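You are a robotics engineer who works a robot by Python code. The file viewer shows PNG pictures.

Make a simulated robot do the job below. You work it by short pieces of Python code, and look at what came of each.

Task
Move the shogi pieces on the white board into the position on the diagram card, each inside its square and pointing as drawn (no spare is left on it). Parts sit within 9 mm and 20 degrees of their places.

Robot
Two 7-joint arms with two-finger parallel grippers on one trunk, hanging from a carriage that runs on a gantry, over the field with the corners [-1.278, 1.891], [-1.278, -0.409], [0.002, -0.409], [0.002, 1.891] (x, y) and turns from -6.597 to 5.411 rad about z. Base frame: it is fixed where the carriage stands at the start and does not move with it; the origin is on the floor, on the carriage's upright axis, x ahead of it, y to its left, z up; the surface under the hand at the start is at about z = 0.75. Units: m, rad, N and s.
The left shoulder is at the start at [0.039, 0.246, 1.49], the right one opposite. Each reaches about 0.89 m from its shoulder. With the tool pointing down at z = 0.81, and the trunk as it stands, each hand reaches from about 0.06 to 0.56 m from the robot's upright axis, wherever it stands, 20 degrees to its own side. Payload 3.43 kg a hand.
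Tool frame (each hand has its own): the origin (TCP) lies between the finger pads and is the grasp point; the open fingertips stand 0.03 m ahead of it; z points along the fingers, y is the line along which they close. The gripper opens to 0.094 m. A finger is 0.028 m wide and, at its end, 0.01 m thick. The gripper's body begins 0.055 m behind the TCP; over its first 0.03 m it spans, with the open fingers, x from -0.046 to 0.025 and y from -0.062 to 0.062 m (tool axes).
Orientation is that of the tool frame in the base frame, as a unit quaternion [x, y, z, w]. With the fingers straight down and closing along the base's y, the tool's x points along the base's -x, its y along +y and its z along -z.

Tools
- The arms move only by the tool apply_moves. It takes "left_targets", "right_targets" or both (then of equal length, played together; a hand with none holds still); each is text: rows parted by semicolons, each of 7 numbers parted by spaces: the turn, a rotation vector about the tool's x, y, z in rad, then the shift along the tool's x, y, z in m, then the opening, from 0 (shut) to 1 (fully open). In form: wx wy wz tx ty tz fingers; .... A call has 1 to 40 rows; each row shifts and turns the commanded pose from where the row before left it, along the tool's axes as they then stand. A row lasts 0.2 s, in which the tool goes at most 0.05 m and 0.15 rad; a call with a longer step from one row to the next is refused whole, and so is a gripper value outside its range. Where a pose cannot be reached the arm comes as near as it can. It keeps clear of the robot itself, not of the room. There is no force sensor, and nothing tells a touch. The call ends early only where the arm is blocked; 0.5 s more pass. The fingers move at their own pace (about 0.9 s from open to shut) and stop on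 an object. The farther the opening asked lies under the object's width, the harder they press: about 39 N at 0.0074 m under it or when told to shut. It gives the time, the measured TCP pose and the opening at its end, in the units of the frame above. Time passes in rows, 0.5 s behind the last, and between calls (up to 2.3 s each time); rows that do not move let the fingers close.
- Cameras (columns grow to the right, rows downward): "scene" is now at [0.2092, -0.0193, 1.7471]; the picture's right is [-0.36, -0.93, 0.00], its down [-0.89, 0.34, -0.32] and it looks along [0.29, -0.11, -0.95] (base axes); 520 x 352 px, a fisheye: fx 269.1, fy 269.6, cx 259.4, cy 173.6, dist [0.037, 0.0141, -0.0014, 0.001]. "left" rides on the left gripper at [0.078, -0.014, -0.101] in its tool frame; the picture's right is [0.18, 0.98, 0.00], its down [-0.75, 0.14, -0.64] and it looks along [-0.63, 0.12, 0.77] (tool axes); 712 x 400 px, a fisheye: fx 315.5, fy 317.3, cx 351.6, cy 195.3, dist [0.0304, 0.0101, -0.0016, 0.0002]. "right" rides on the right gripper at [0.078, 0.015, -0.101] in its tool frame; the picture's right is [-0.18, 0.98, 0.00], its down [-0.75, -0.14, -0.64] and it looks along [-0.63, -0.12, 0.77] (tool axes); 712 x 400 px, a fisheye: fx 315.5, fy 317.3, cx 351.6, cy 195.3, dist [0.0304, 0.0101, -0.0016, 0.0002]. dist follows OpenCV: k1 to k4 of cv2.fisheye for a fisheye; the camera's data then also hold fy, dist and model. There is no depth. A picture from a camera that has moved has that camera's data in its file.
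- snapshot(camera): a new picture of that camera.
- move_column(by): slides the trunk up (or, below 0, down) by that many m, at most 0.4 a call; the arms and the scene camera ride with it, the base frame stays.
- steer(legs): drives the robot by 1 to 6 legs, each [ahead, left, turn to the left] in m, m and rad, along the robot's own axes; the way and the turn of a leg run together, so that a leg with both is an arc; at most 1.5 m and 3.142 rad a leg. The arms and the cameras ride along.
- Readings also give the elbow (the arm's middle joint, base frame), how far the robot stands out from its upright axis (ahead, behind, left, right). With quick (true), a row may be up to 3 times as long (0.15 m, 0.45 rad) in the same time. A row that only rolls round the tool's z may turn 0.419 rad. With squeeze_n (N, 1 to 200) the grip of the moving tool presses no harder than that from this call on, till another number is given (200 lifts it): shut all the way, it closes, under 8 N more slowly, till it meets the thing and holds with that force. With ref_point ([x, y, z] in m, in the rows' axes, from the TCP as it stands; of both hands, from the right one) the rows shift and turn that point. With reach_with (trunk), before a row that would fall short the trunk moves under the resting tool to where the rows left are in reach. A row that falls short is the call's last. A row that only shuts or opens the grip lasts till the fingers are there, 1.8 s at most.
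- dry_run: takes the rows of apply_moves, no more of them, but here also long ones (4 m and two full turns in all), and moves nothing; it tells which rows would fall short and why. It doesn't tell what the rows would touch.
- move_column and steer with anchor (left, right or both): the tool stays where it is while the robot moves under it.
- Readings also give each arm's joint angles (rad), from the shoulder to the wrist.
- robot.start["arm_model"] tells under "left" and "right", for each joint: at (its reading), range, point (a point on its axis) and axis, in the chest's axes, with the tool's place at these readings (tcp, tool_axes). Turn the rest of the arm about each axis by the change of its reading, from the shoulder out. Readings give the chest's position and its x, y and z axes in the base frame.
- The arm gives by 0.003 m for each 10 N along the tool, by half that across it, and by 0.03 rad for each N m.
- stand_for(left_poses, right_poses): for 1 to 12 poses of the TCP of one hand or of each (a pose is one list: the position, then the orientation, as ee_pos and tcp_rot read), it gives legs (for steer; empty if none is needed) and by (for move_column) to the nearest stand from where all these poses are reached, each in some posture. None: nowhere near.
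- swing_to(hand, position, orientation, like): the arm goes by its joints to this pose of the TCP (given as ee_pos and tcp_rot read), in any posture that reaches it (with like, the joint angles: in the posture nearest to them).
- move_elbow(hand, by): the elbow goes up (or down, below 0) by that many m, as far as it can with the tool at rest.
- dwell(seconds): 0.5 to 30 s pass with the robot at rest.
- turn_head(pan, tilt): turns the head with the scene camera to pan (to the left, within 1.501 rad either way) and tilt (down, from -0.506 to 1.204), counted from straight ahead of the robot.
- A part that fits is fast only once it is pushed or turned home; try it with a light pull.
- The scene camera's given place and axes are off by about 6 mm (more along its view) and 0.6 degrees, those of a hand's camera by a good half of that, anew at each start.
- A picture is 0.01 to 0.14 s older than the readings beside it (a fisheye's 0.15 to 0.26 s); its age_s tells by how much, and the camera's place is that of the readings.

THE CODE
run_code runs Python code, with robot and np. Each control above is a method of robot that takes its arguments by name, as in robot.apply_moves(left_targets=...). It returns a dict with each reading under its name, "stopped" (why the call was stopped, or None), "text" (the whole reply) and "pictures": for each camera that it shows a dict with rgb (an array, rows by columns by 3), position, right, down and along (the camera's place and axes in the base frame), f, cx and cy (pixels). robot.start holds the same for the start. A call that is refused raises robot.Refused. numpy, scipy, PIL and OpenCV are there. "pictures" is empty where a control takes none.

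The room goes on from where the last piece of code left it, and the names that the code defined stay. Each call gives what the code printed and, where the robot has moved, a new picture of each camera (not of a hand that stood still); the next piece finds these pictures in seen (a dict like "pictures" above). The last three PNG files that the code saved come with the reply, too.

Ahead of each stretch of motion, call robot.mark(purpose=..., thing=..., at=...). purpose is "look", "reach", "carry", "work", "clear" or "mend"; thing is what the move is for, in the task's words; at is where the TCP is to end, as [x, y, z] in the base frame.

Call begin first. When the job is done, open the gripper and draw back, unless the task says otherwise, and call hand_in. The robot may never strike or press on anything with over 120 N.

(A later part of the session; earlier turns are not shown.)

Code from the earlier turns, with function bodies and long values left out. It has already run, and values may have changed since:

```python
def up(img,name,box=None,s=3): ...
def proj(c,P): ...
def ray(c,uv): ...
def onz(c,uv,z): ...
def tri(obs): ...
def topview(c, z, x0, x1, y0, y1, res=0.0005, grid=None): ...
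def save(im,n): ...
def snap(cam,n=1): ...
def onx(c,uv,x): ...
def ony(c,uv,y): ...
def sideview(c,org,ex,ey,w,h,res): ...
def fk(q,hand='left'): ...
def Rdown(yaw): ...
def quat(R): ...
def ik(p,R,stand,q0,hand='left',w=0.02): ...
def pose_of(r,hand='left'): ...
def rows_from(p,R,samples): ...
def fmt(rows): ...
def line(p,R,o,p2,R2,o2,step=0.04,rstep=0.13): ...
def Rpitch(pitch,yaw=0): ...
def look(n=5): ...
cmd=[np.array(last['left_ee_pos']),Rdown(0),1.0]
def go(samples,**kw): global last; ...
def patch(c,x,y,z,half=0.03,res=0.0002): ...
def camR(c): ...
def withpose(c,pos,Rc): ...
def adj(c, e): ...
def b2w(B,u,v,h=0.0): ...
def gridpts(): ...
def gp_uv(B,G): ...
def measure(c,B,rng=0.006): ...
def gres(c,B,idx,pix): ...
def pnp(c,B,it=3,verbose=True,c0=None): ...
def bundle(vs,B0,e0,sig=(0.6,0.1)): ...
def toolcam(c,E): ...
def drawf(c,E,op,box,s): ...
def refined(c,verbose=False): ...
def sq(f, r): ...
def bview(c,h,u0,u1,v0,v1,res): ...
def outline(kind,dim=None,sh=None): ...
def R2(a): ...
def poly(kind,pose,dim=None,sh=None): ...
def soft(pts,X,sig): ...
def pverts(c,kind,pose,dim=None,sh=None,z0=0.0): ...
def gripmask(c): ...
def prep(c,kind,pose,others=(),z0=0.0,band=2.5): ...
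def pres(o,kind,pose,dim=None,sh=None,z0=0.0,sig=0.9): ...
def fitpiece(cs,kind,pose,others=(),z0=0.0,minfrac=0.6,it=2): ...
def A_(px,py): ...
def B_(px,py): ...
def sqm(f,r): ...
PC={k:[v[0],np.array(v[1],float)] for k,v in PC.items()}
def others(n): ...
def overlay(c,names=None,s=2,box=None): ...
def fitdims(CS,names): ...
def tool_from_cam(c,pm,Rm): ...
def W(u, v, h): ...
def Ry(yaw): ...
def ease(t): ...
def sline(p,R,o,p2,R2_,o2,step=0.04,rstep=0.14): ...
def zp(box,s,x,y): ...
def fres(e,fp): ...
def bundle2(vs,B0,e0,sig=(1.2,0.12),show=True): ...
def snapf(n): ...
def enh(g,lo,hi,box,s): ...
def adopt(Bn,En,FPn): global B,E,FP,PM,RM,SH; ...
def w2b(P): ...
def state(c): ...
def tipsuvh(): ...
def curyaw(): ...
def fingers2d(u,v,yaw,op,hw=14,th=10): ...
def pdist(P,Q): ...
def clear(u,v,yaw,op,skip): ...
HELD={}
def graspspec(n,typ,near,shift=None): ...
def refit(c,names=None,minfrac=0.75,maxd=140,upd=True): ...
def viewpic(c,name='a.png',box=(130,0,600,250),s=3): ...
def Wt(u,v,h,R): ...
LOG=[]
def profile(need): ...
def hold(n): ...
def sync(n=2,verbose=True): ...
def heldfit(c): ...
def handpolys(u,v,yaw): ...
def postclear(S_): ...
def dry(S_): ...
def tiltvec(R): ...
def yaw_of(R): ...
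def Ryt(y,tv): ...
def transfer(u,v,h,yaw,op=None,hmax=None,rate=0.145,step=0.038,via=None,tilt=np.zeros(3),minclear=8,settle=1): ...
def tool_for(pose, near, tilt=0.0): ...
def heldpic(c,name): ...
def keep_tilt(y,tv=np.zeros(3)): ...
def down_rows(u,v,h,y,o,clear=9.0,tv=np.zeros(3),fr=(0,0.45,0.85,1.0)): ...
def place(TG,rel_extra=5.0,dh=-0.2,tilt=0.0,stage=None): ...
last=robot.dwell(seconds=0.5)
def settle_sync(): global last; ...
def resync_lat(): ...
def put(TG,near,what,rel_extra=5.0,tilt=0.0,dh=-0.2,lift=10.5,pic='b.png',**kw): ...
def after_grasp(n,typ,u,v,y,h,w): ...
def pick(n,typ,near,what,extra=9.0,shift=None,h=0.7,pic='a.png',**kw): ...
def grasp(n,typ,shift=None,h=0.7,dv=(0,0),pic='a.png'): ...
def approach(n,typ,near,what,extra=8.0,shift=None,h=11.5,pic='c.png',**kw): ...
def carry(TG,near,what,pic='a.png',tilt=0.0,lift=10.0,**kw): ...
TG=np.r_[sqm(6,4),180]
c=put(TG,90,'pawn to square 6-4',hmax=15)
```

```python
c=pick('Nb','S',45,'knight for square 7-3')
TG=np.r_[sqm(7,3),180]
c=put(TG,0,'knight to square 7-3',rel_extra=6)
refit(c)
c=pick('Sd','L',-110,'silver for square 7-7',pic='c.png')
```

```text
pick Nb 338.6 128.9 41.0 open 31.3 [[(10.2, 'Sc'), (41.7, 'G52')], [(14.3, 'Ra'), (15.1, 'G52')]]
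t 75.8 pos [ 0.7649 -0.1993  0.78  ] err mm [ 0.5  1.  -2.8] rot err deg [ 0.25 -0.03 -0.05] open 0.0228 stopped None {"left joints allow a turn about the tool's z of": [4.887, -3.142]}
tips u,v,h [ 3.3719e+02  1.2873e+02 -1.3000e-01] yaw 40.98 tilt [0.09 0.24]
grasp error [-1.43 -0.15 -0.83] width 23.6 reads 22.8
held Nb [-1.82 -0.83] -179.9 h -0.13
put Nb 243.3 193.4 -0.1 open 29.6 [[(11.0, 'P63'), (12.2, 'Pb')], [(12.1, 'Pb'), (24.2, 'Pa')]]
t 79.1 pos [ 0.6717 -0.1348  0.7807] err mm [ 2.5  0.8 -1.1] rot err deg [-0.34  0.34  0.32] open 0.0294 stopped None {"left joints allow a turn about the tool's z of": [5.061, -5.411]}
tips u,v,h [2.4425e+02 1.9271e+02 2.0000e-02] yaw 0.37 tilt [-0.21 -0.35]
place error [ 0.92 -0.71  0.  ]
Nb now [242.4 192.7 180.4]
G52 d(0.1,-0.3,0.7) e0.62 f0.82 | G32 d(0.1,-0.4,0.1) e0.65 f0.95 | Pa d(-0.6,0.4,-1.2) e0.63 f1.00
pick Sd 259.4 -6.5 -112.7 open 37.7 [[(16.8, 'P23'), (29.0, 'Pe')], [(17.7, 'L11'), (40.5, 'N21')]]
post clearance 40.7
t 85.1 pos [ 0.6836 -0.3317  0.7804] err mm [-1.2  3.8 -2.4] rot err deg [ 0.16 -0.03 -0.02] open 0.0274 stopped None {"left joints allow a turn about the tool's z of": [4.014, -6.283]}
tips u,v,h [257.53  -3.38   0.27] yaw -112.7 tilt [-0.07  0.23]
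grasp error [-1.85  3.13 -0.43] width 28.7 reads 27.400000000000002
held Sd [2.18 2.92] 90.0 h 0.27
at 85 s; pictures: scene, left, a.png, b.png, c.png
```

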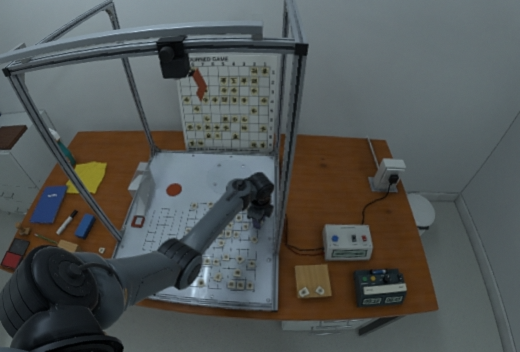

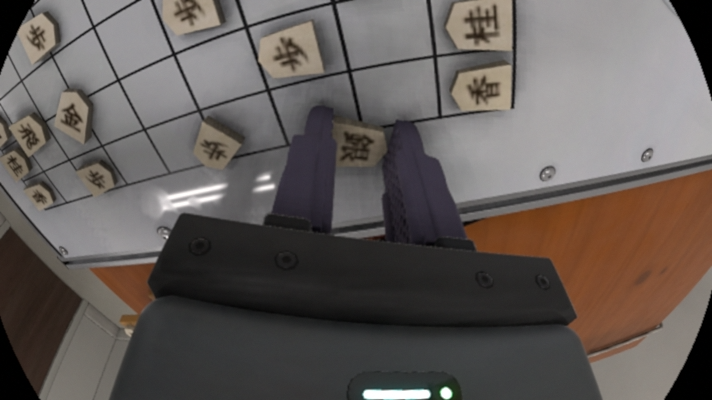

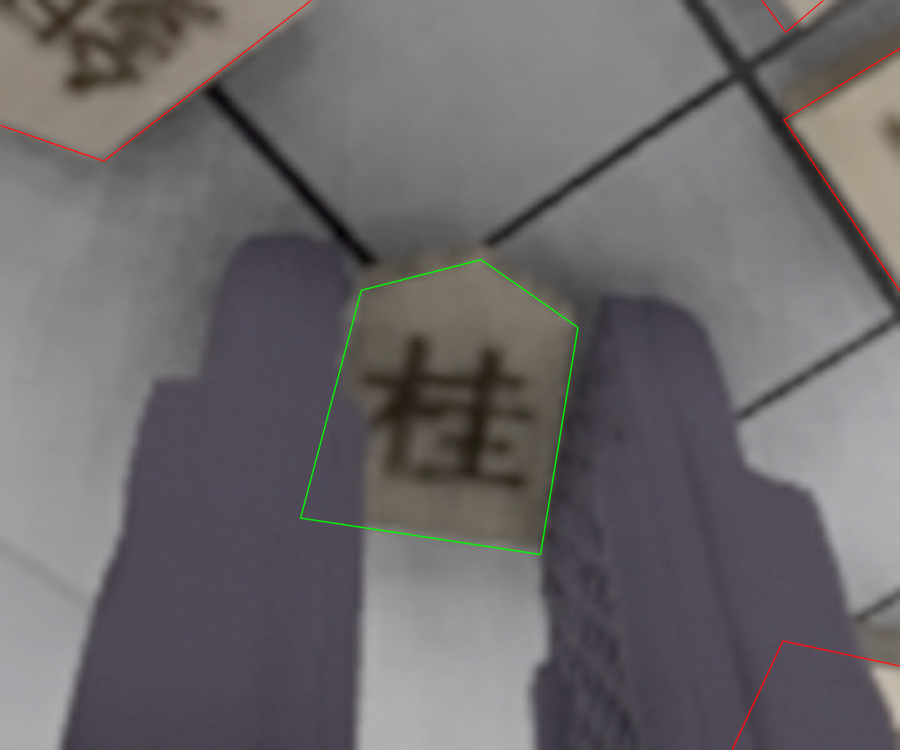

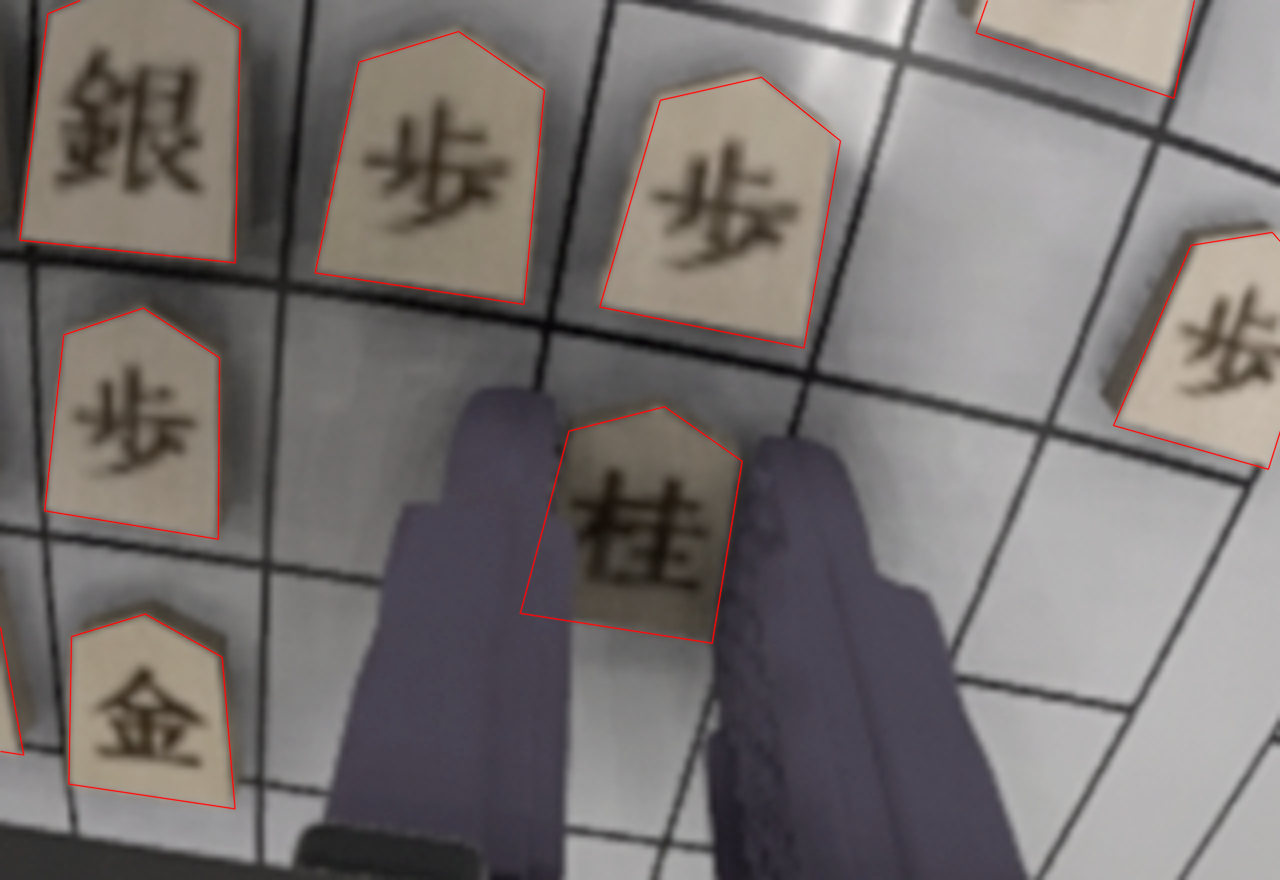

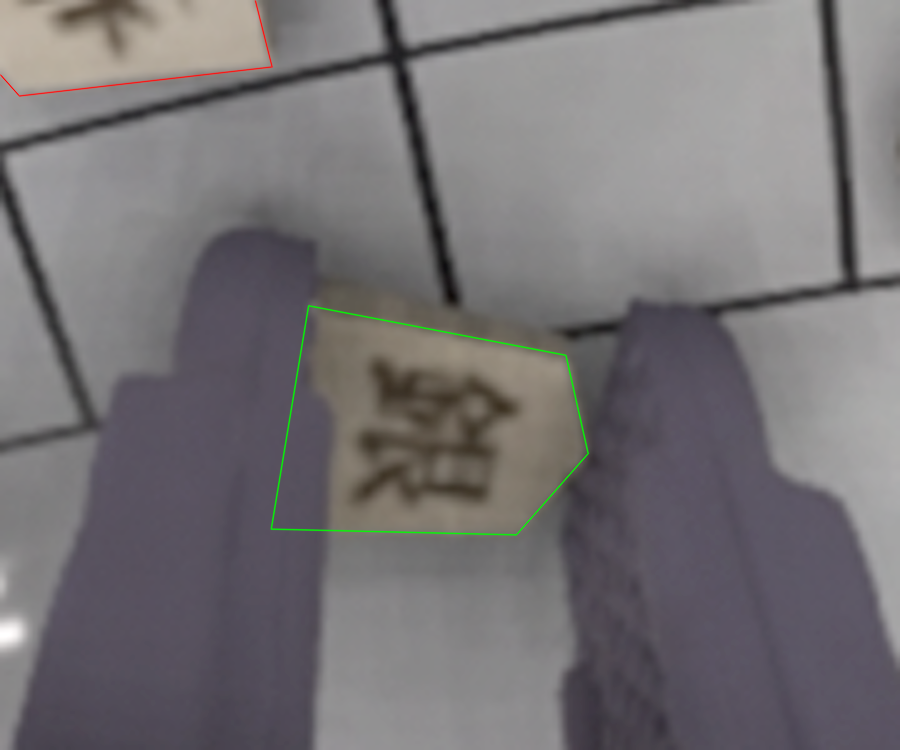

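```python
TG=np.r_[sqm(7,7)+[-1.8,-1.0],0]
c=carry(TG,-90,'silver to square 7-7'); refit(c,['P76','P87','P67'],0.4,upd=False); viewpic(c,'c.png')
u,v,y,h,tv=tool_for(TG,-90); print(clear(u,v,y,27.4,'Sd'),[round(pdist(poly('S',TG)[0],poly(*PC[n])[0]),1) for n in ('P87','P67')])
```

```text
carry 91.1 194.6 -90.0 0.3 [[(3.1, 'P87'), (4.9, 'P67')], [(2.9, 'P76'), (3.9, 'P87')]]
post clearance 42.8
t 87.8 pos [ 0.5198 -0.1347  0.7888] err mm [ 2.8 -0.7 -3.6] rot err deg [ 0.16 -0.32 -0.35] open 0.0274 stopped None {"left joints allow a turn about the tool's z of": [2.443, -5.411]}
n 181 mad 0.019 dpos [2.1 0.9 0.5] drot [-0.1   0.02  0.01]
tips u,v,h [ 94.58 193.78   8.65] yaw -90.29 tilt [0.18 0.16]
hover error [ 3.49 -0.81 -1.61]
P87 d(0.0,0.1,0.1) e0.59 f0.82
[[(3.0, 'P87'), (4.9, 'P67')], [(3.0, 'P76'), (3.9, 'P87')]] [np.float64(6.3), np.float64(4.8)]
at 88 s; pictures: scene, left, a.png, c.png
```

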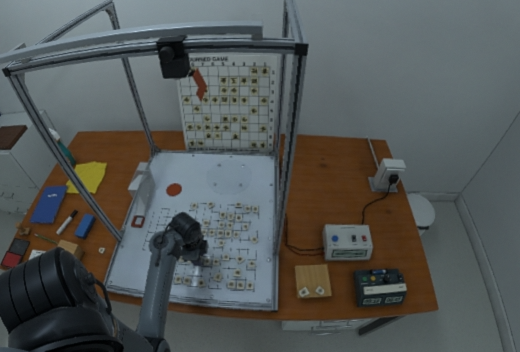

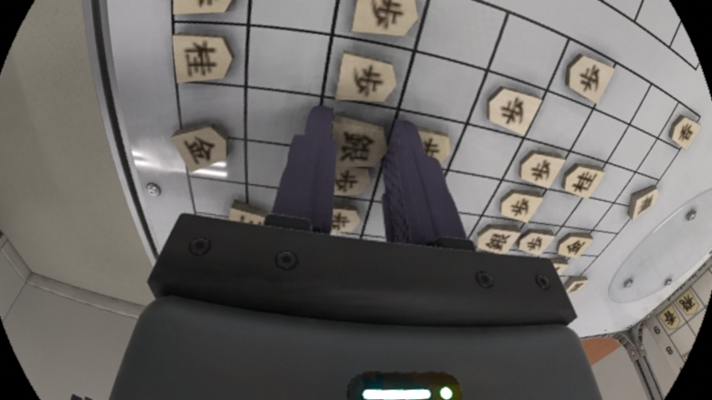

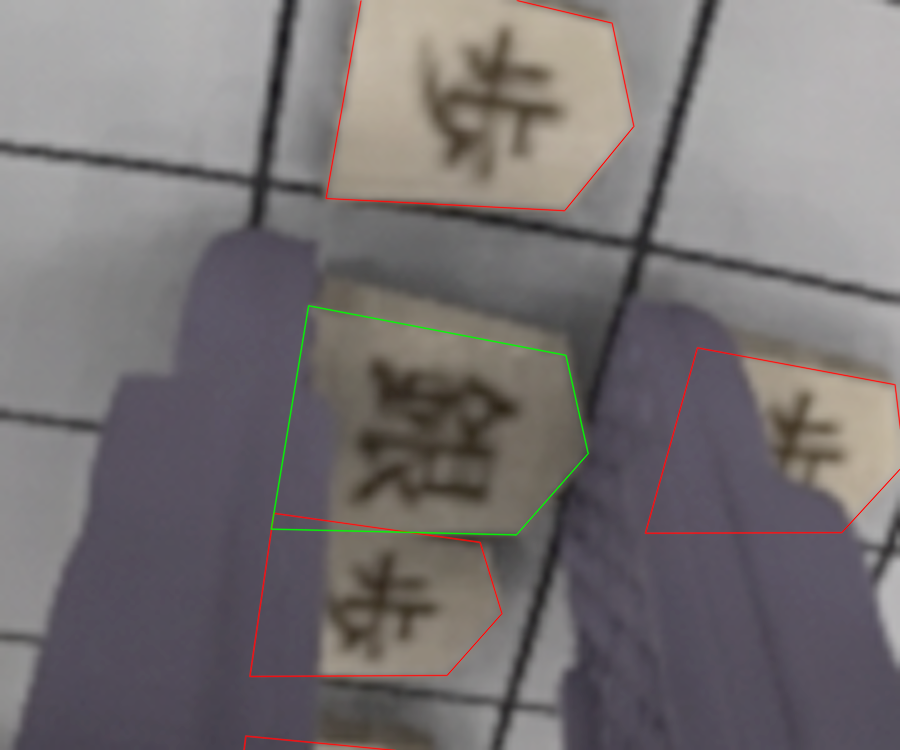

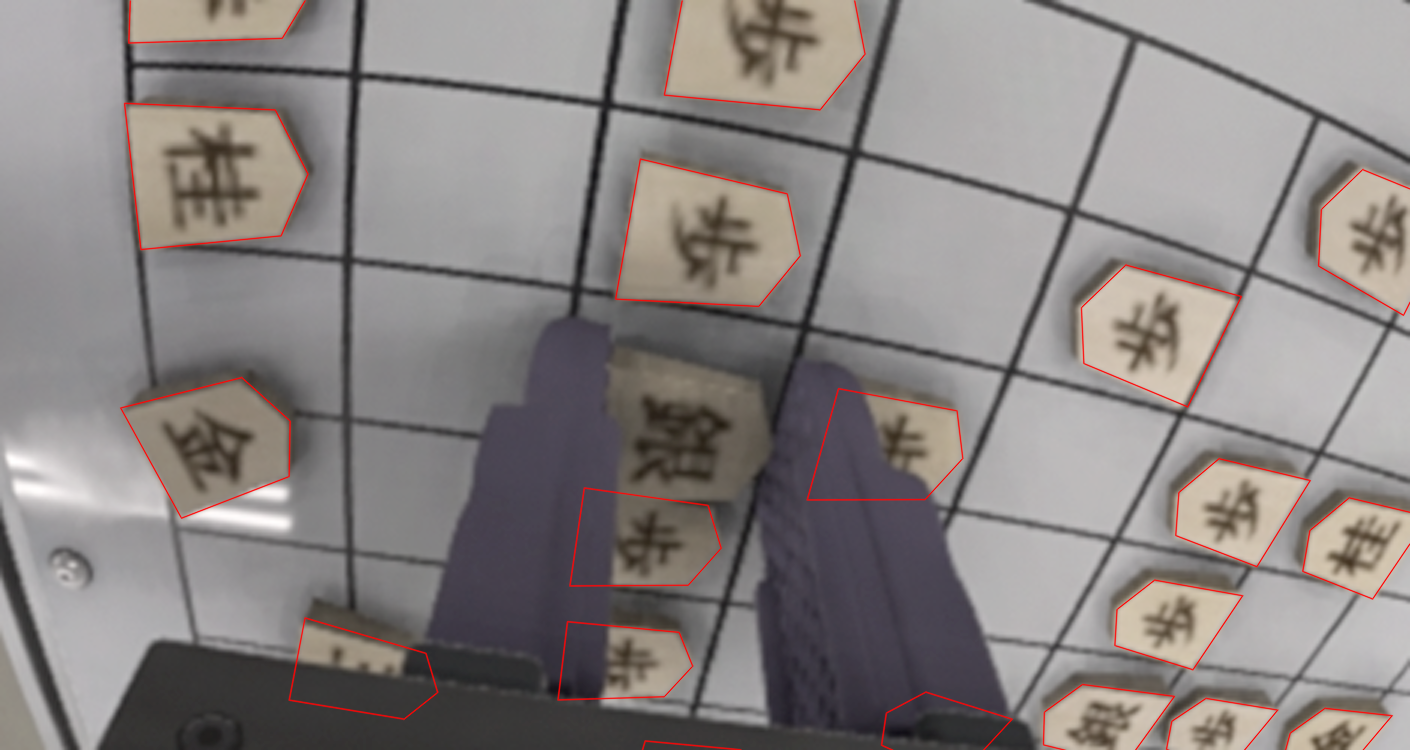

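```python
def place(TG,rel_extra=5.0,dh=-0.2,tilt=0.0,pic='b.png'):
    n=HELD['n']; u,v,y,h,tv=tool_for(TG,curyaw(),tilt); op=HELD['w']+rel_extra
    print('place',n,round(u,1),round(v,1),round(y,1),'open',round(op,1),clear(u,v,y,op,n))
    lat=np.hypot(*(tipsuvh()[:2]-[u,v]))
    S_=down_rows(u,v,h+dh,y,cmd[2],clear=h+8,tv=tv,fr=(0,0.15,0.55,0.9,1.0) if lat>2 else (0,0.45,0.85,1.0))
    S_.append((S_[-1][0],S_[-1][1],op/94.))
    go(S_); c=resync_lat(); t=tipsuvh(); y2=curyaw()
    print('place error',(t-[u,v,h+dh]).round(2)); LOG.append((n,'p',y,t-[u,v,h+dh]))
    PC[n][1]=np.r_[TG[:2]+t[:2]-[u,v],TG[2]+y2-y]; print(n,'now',PC[n][1].round(1))
    viewpic(c,pic,(200,10,520,230),4)
    return c
c=place(TG,3.0)
c=approach('Gb','S',20,'gold for square 7-8',extra=10.5)
```

```text
place Sd 91.1 194.6 -90.0 open 31.7 [[(5.1, 'P67'), (5.2, 'P87')], [(0.8, 'P76'), (5.7, 'P87')]]
t 90.0 pos [ 0.5164 -0.1318  0.7811] err mm [-0.5  2.3 -1.1] rot err deg [-0.16  0.02 -0.02] open 0.0317 stopped None {"left joints allow a turn about the tool's z of": [2.618, -5.585]}
tips u,v,h [ 90.48 193.58   0.94] yaw -89.95 tilt [ 0.13 -0.13]
place error [-0.6  -1.02 -0.  ]
Sd now [ 90.5 191.4   0. ]
approach Gb 11.7 172.9 21.7 open 35.1 [[(12.9, 'K'), (45.6, 'P67')], [(7.7, 'N89'), (39.5, 'L99')]]
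t 94.7 pos [ 0.4356 -0.1551  0.7914] err mm [-1.9  0.4 -2.2] rot err deg [ 0.4  -0.27  0.08] open 0.0346 stopped None {"left joints allow a turn about the tool's z of": [0.873, -3.316]}
n 149 mad 0.035 dpos [-0.7 -0.5  0.5] drot [-0.12 -0.04  0.06]
tips u,v,h [ 11.76 173.08  12.41] yaw 22.03 tilt [0.33 0.28]
hover error [0.08 0.17 0.91]
Gb d(0.0,0.0,-1.1) e0.68 f0.57
Pf d(-0.0,0.0,0.3) e0.59 f0.89 | P57 d(-0.1,-0.1,0.0) e0.45 f0.91 | Rb d(0.4,-0.4,0.2) e0.59 f1.00 | K d(0.4,0.1,-0.3) e0.62 f0.93
at 95 s; pictures: scene, left, b.png, c.png
```

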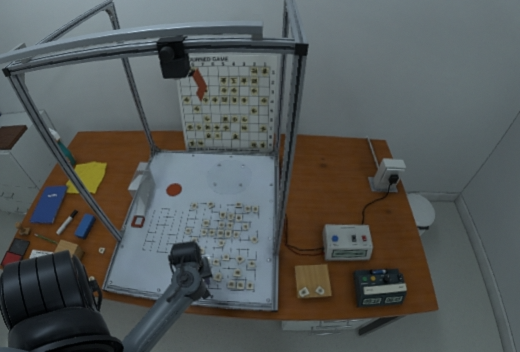

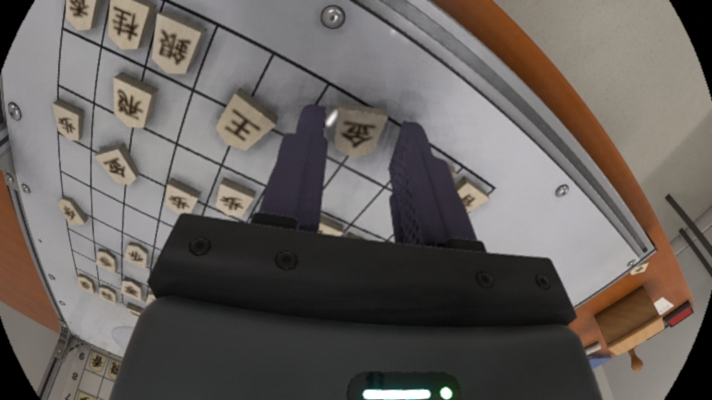

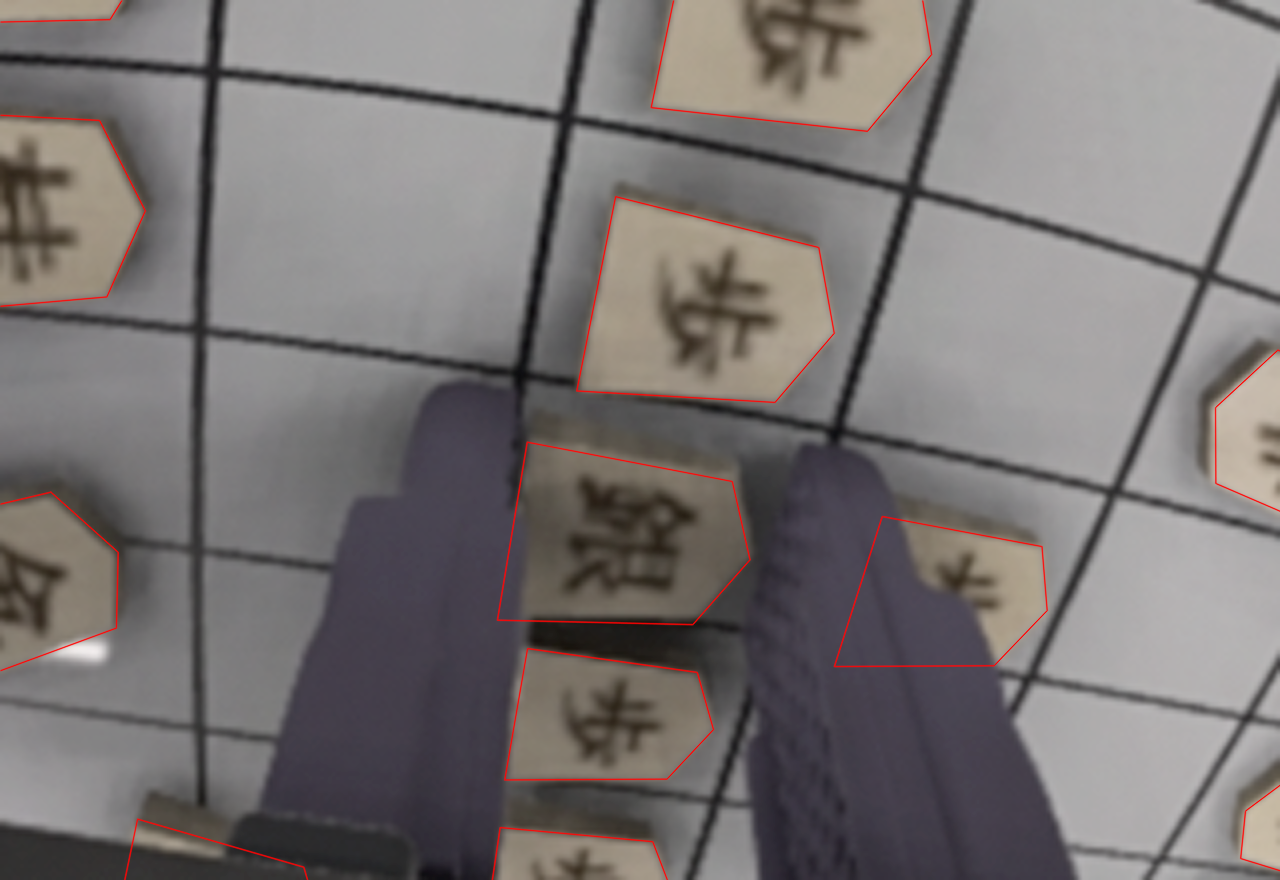

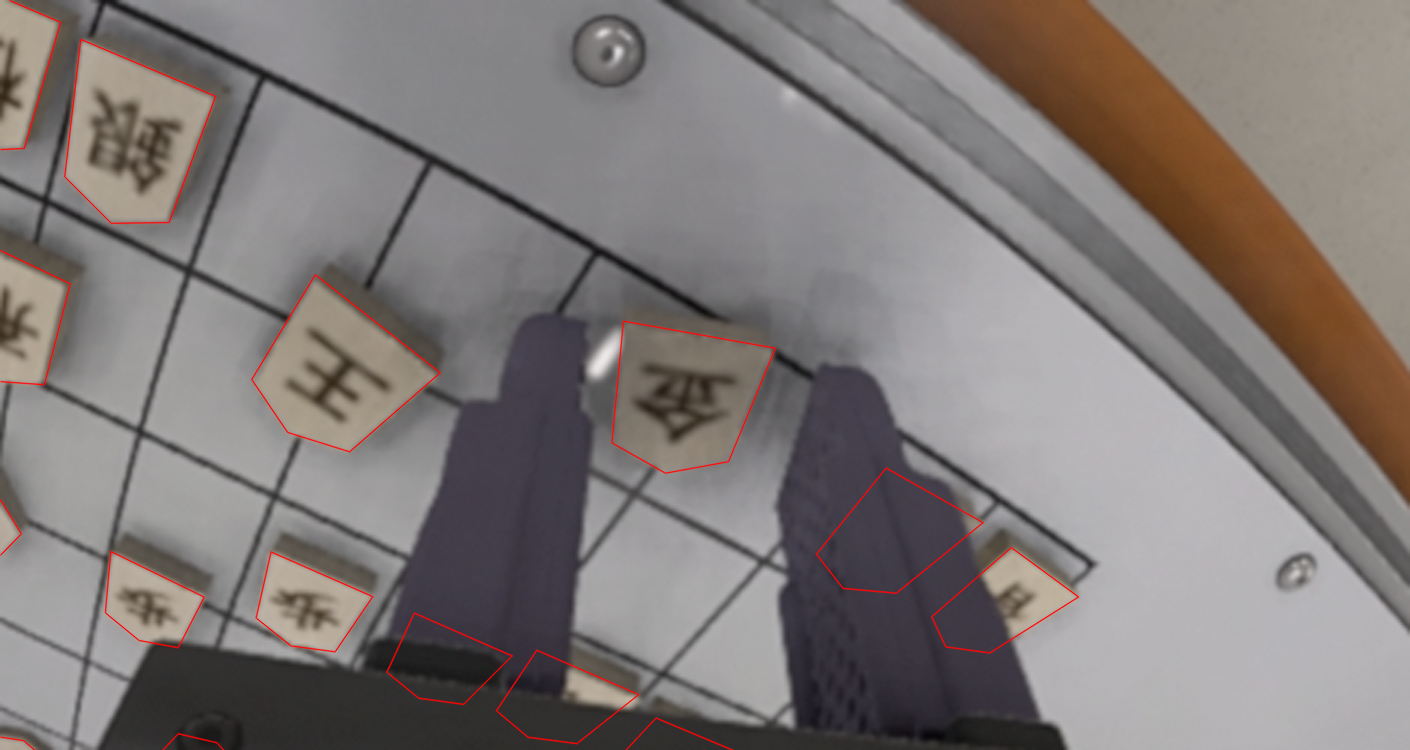

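```python
c=grasp('Gb','S',h=0.9)
TG=np.r_[sqm(7,8)+[-0.5,0.3],0]
c=put(TG,0,'gold to square 7-8',rel_extra=6,hmax=16)
c=pick('K','L',80,'king for square 6-8',extra=9,pic='c.png',hmax=19)
TG=np.r_[sqm(6,8)+[-2.2,-0.2],0]
c=carry(TG,90,'king to square 6-8',hmax=16); refit(c,['P67','Gb','P57'],0.4,upd=False)
u,v,y,h,tv=tool_for(TG,90); print(clear(u,v,y,29.3,'K'),[round(pdist(poly('K',TG)[0],poly(*PC[n])[0]),1) for n in ('Gb',)])
```

```text
t 97.7 pos [ 0.4358 -0.1537  0.781 ] err mm [-1.6  2.  -2. ] rot err deg [ 0.01  0.03 -0.4 ] open 0.0235 stopped None {"left joints allow a turn about the tool's z of": [0.524, -3.491]}
tips u,v,h [ 11.72 173.99   0.83] yaw 21.5 tilt [0.34 0.28]
grasp error [ 0.04  1.08 -0.07] width 24.6 reads 23.5
held Gb [ 2.56 -0.98] 0.2 h 0.83
put Gb 52.7 193.7 -0.2 open 30.6 [[(9.5, 'Sd'), (13.8, 'P67')], [(8.2, 'N89'), (9.4, 'Sd')]]
t 100.2 pos [ 0.4778 -0.1337  0.7812] err mm [-0.8  1.1 -1.6] rot err deg [-0.23  0.12  0.15] open 0.0306 stopped None {"left joints allow a turn about the tool's z of": [0.873, -3.84]}
tips u,v,h [ 52.61 193.19   0.88] yaw -0.04 tilt [-0.2  -0.25]
place error [-0.05 -0.54  0.  ]
Gb now [ 55.2 193.2   0.2]
pick K 41.1 120.3 77.2 open 39.5 [[(8.2, 'P57'), (27.3, 'P67')], [(26.1, 'S39'), (37.8, 'Rb')]]
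t 105.2 pos [ 0.4664 -0.2078  0.781 ] err mm [-0.4  0.4 -1.8] rot err deg [ 0.07 -0.09 -0.25] open 0.0294 stopped None {"left joints allow a turn about the tool's z of": [5.76, -2.269]}
tips u,v,h [4.1460e+01 1.2004e+02 9.0000e-02] yaw 77.06 tilt [0.14 0.14]
grasp error [ 0.41 -0.26 -0.61] width 30.5 reads 29.4
held K [0.16 0.46] -89.8 h 0.09
carry 53.5 163.3 90.0 0.1 [[(1.9, 'Sd'), (2.2, 'P67')], [(3.6, 'Gb'), (35.8, 'N89')]]
t 106.8 pos [ 0.4787 -0.1642  0.79  ] err mm [-0.7  1.  -2.2] rot err deg [-0.08  0.24 -0.27] open 0.0294 stopped None {"left joints allow a turn about the tool's z of": [3.316, -2.094]}
n 212 mad 0.041 dpos [ 0.2 -1.6  0. ] drot [ 0.11 -0.13  0.02]
tips u,v,h [ 52.63 163.98   9.85] yaw 89.85 tilt [-0.27 -0.04]
hover error [-0.9   0.68 -0.23]
P67 d(0.2,-0.1,-1.1) e0.70 f0.51 | P57 d(-0.1,-0.3,0.4) e0.92 f0.77 | Gb d(0.7,0.1,-0.1) e1.34 f0.66
[[(1.9, 'Sd'), (2.2, 'P67')], [(3.6, 'Gb'), (35.8, 'N89')]] [np.float64(4.6)]
at 107 s; pictures: scene, left, b.png, c.png, a.png
```

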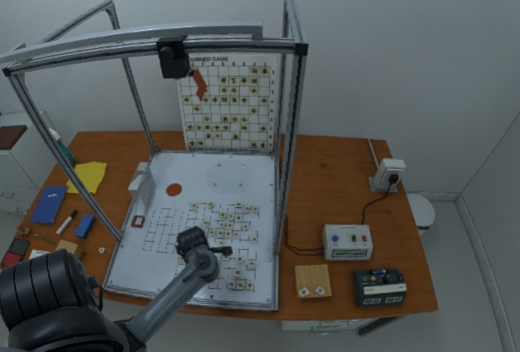

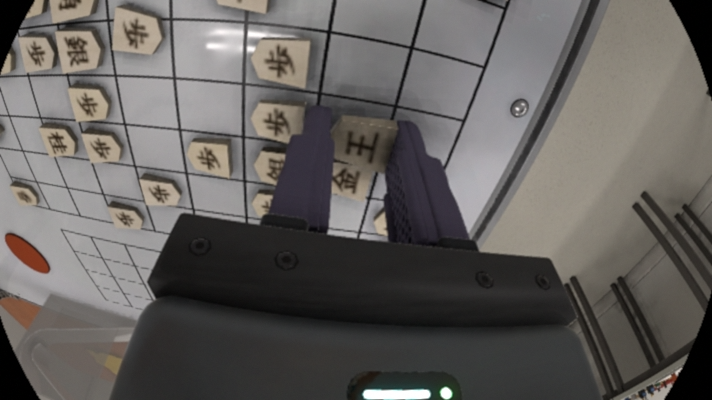

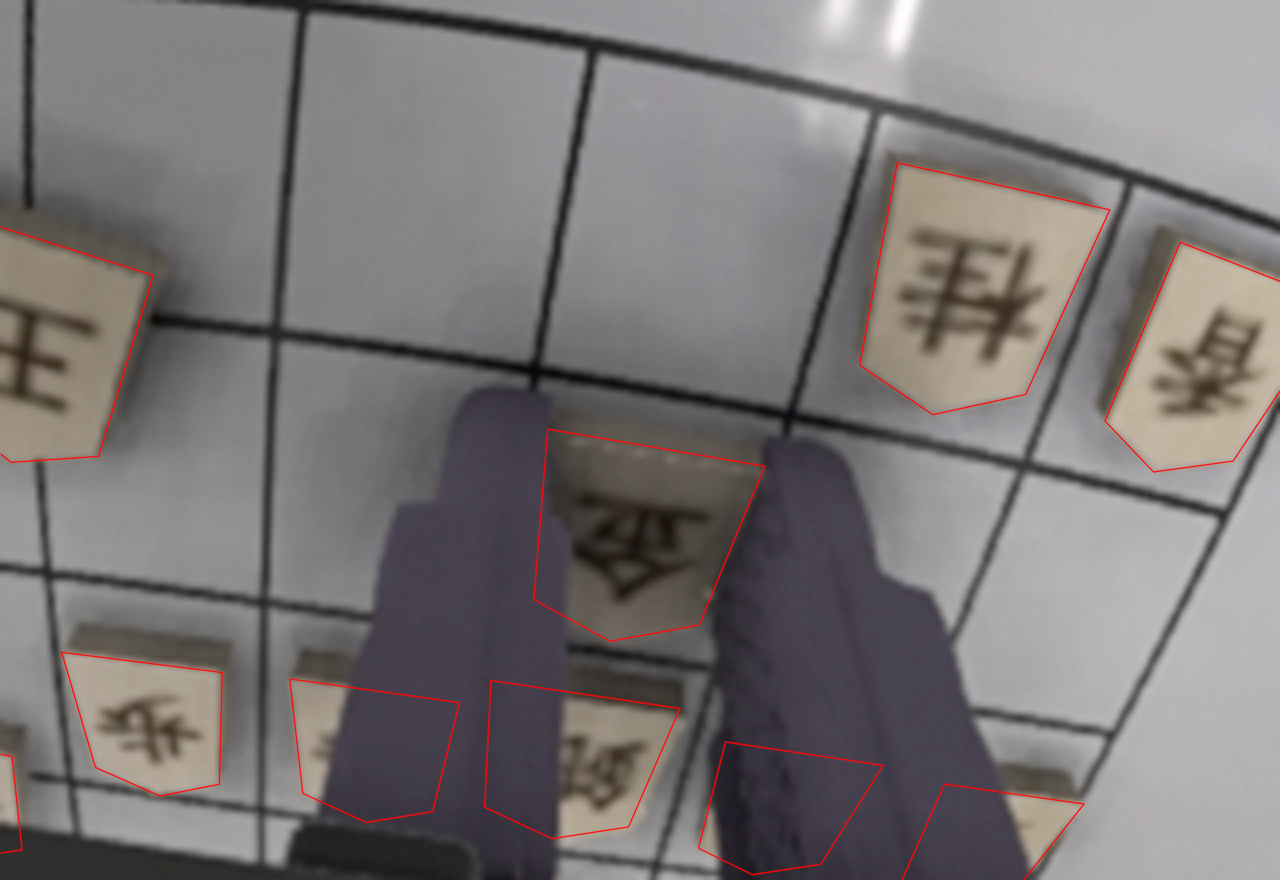

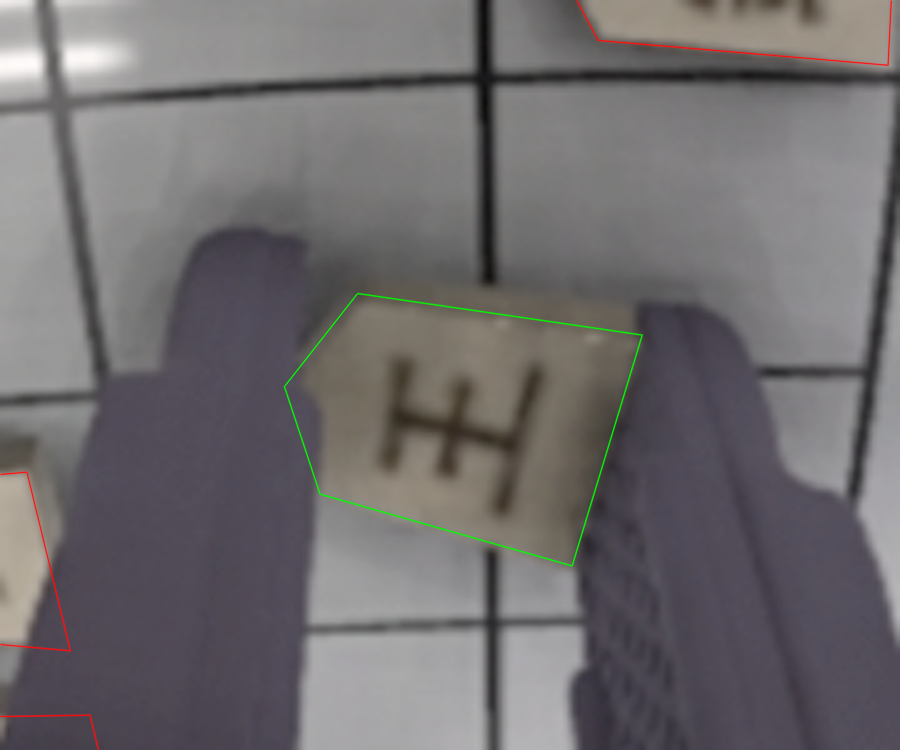

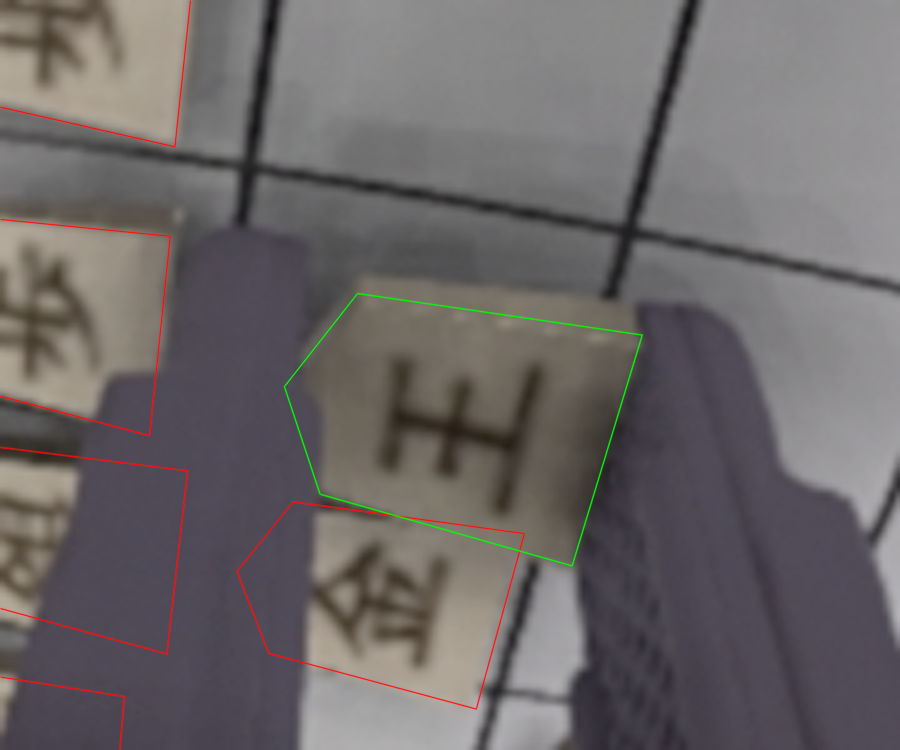

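```python
TG=np.r_[sqm(6,8)+[-2.4,-0.5],0]
c=place(TG,2.7,pic='a.png')
c=pick('Ga','S',40,'gold for square 4-8',extra=9,pic='c.png')
TG=np.r_[sqm(4,8),0]
c=put(TG,0,'gold to square 4-8',rel_extra=6)
c=approach('Rb','L',-90,'rook for square 8-1',extra=4.2,h=11)
refit(c,['N29','S39','Rb'],0.4,upd=False)
```

```text
place K 53.3 163.0 90.0 open 33.2 [[(0.4, 'P67'), (2.2, 'Sd')], [(4.0, 'Gb'), (35.8, 'N89')]]
t 108.7 pos [ 0.4793 -0.1638  0.7811] err mm [ 0.   1.7 -0.9] rot err deg [0.12 0.13 0.14] open 0.0332 stopped None {"left joints allow a turn about the tool's z of": [5.76, -2.269]}
tips u,v,h [5.3920e+01 1.6311e+02 1.0000e-02] yaw 90.3 tilt [-0.3  -0.04]
place error [0.59 0.1  0.  ]
K now [ 53.9 163.3   0.3]
pick Ga 107.9 53.5 40.3 open 33.2 [[(8.8, 'P17'), (40.8, 'Rb')], [(6.9, 'Rb'), (8.5, 'Pf')]]
post clearance 46.1
t 113.0 pos [ 0.5311 -0.2749  0.7815] err mm [-2.4  0.2 -1.3] rot err deg [-0.19  0.18 -0.04] open 0.0235 stopped None {"left joints allow a turn about the tool's z of": [5.411, -2.967]}
tips u,v,h [106.57  53.36   1.21] yaw 40.37 tilt [-0.01 -0.02]
grasp error [-1.37 -0.19  0.51] width 24.6 reads 23.5
held Ga [ 4.17 -0.74] -0.0 h 1.21
put Ga 51.6 104.1 0.0 open 30.6 [[(6.0, 'S39'), (7.8, 'Rb')], [(15.8, 'P57'), (20.8, 'K')]]
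post clearance 45.9
t 116.3 pos [ 0.4766 -0.2246  0.7808] err mm [-0.6 -0.2 -2.4] rot err deg [-0.23 -0.23 -0.48] open 0.0303 stopped None {"left joints allow a turn about the tool's z of": [4.538, -3.665]}
tips u,v,h [ 51.89 103.77   0.34] yaw -0.42 tilt [ 0.21 -0.23]
place error [ 0.33 -0.38 -0.67]
Ga now [ 56.1 103.8  -0.5]
approach Rb 60.4 58.5 -89.6 open 34.0 [[(1.1, 'S39'), (1.7, 'N29')], [(18.7, 'Pf'), (21.2, 'P17')]]
t 119.7 pos [ 0.4866 -0.2681  0.7914] err mm [ 0.6  2.  -1.7] rot err deg [0.16 0.   0.16] open 0.0344 stopped None {"left joints allow a turn about the tool's z of": [2.967, -5.061]}
n 144 mad 0.015 dpos [1.2 0.9 0.7] drot [-0.05  0.09 -0.1 ]
tips u,v,h [60.23 59.61 11.31] yaw -89.4 tilt [-0.04 -0.02]
hover error [-0.16  1.16  0.31]
Rb d(-0.8,-0.2,0.2) e0.47 f0.57
Pd d(-0.3,0.2,-0.7) e0.58 f0.98 | Pe d(-0.2,-0.1,0.0) e0.56 f1.00 | Pf d(0.0,0.1,0.0) e0.62 f1.00 | Ga d(0.5,0.1,0.3) e0.64 f1.00 | S39 d(-0.4,-0.2,-0.9) e0.66 f0.79
Rb d(-0.8,-0.2,0.2) e0.47 f0.57 | S39 d(-0.4,-0.2,-0.9) e0.66 f0.79 | N29 d(-0.2,-0.5,-1.9) e0.54 f0.50
at 120 s; pictures: scene, left, a.png, b.png, c.png
```

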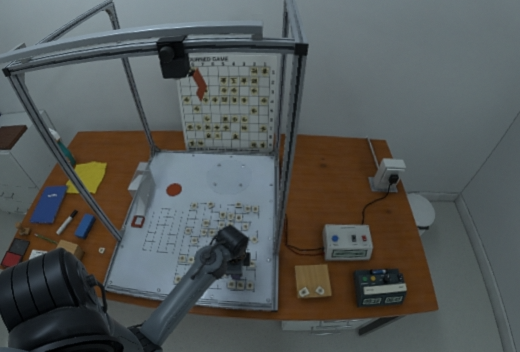

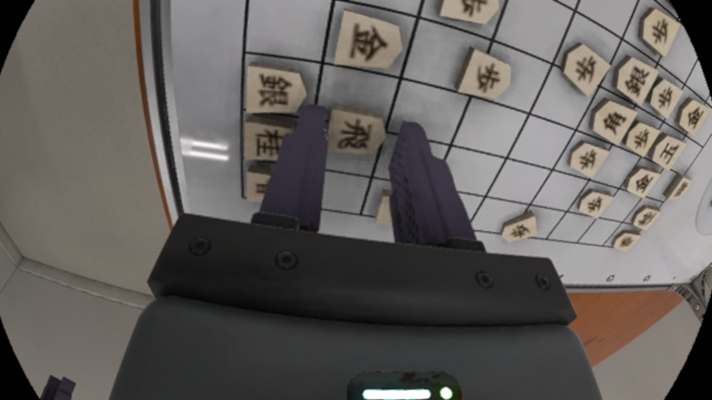

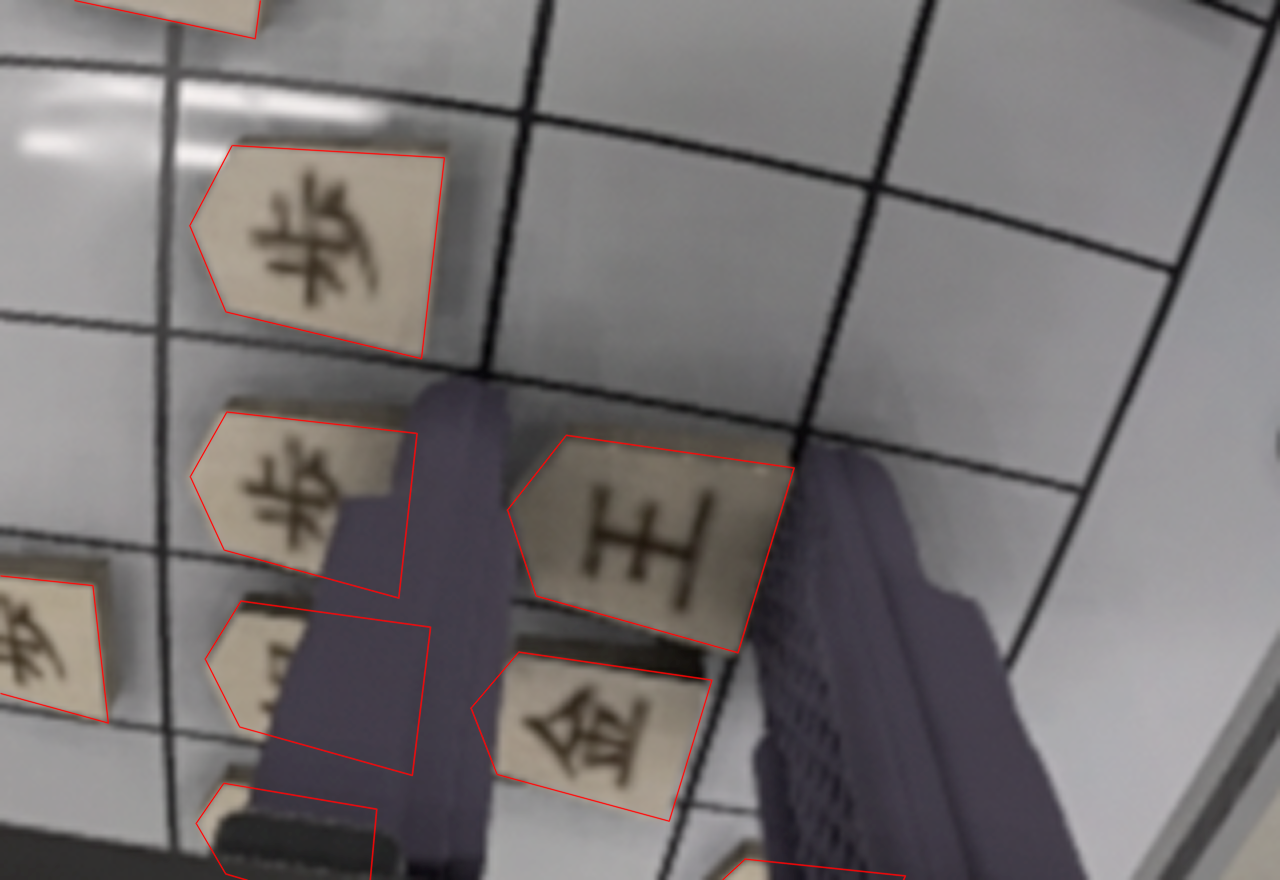

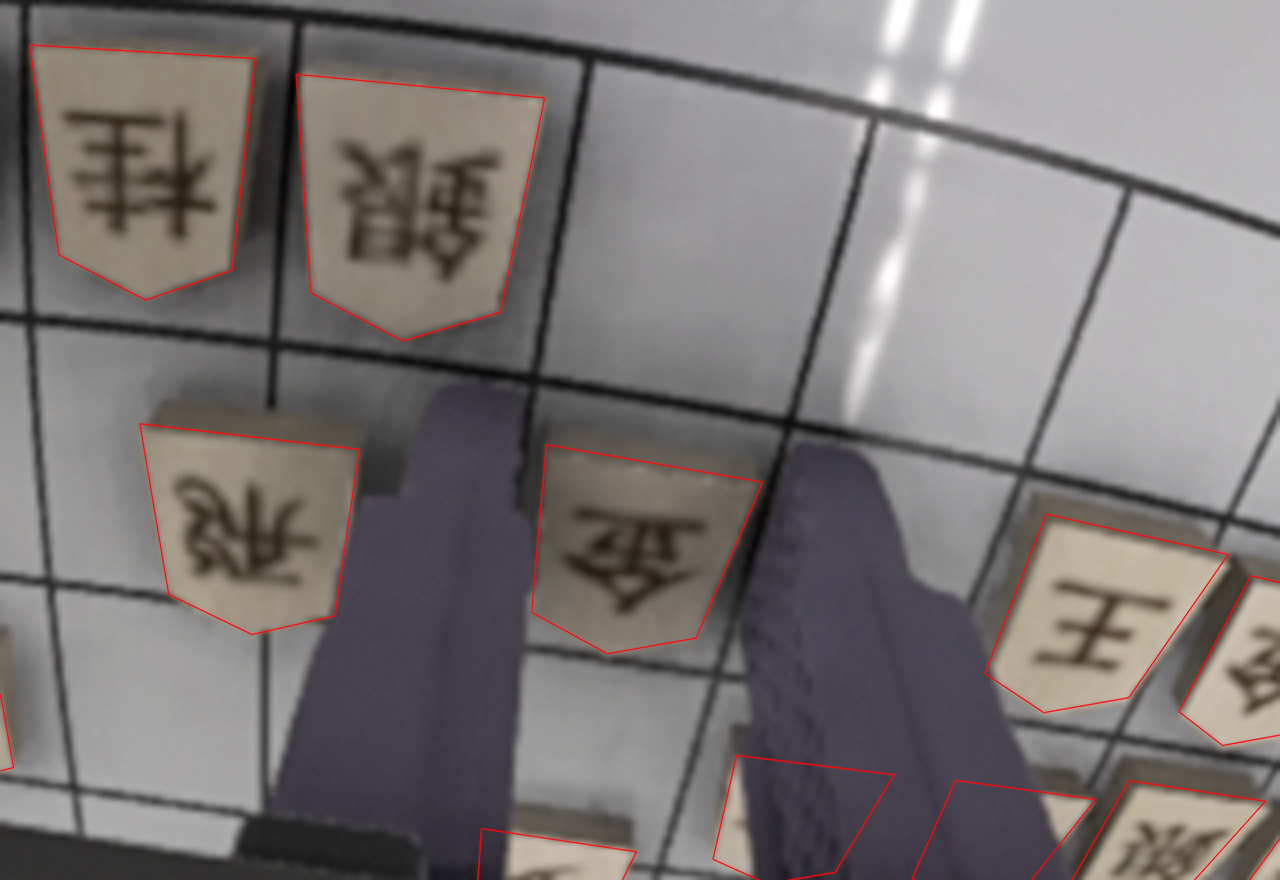

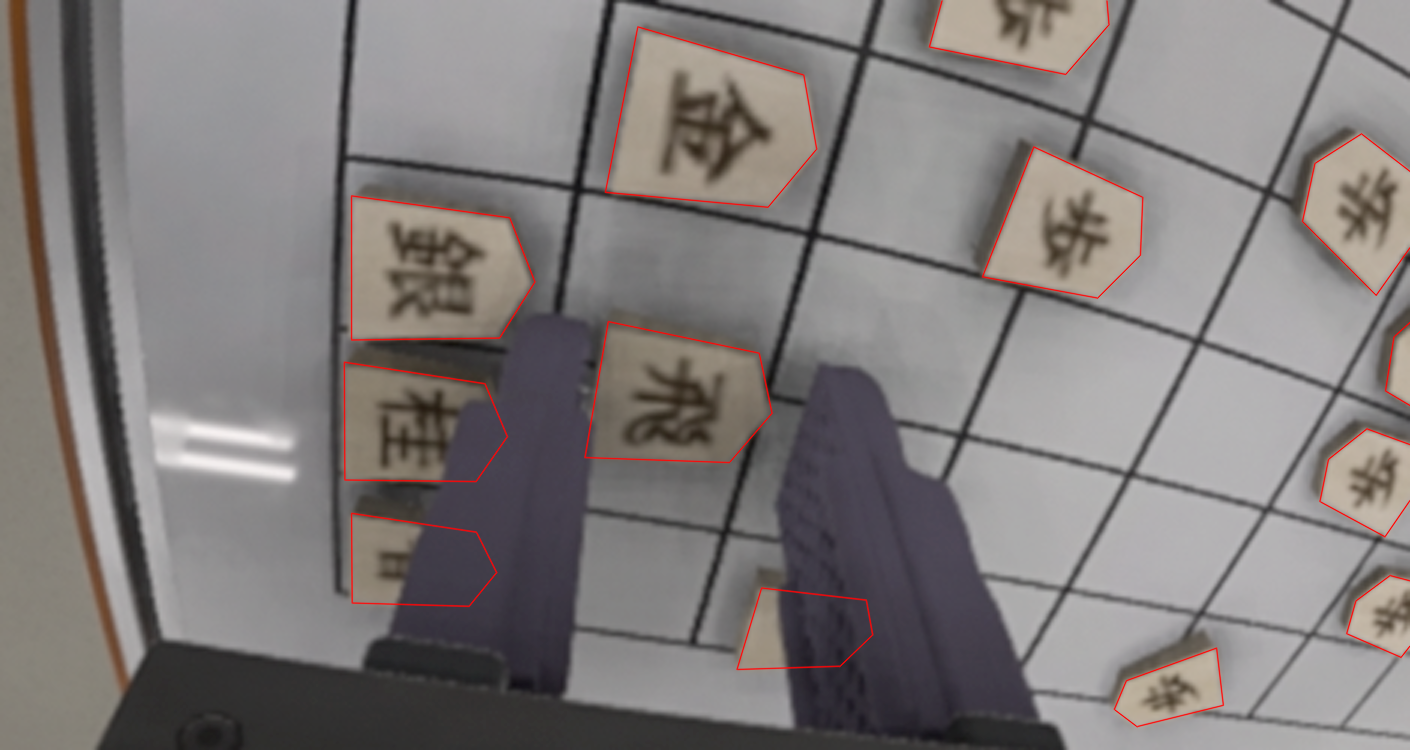

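```python
c=grasp('Rb','L',shift=-1.2,dv=(0.2,0)); viewpic(c,'b.png',(200,10,520,230),4)
TG=np.r_[sqm(8,1),180]
c=carry(TG,90,'rook to square 8-1',lift=11,pic='c.png'); refit(c)
```

```text
t 122.4 pos [ 0.4865 -0.2724  0.7817] err mm [ 0.3 -1.1 -1.1] rot err deg [ 0.18 -0.04  0.24] open 0.0288 stopped None {"left joints allow a turn about the tool's z of": [2.967, -5.061]}
tips u,v,h [61.28 57.05  1.11] yaw -89.34 tilt [-0.04 -0.02]
grasp error [ 0.68 -0.2   0.41] width 29.8 reads 28.8
held Rb [-1.41 -0.87] 89.7 h 1.11
carry 315.8 224.6 90.0 1.1 [[(2.6, 'L91'), (6.6, 'Ra')], [(7.4, 'L91'), (21.3, 'Ra')]]
t 128.1 pos [ 0.742  -0.1047  0.7932] err mm [ 0.2 -0.1 -1.1] rot err deg [ 0.    0.   -0.43] open 0.0288 stopped None {"left joints allow a turn about the tool's z of": [6.283, -3.84]}
n 137 mad 0.017 dpos [-1.1 -2.3 -0.4] drot [ 0.06 -0.02 -0.12]
tips u,v,h [314.56 221.82  12.14] yaw 89.58 tilt [-0.02  0.15]
hover error [-1.25 -2.78  0.04]
Nb d(-0.4,-0.0,0.7) e0.66 f0.82 | Pa d(-0.4,0.3,-1.6) e0.54 f1.00 | Pb d(-0.4,-0.5,1.4) e0.60 f1.00 | P63 d(-0.2,0.0,0.1) e0.65 f1.00
at 129 s; pictures: scene, left, a.png, b.png, c.png
```

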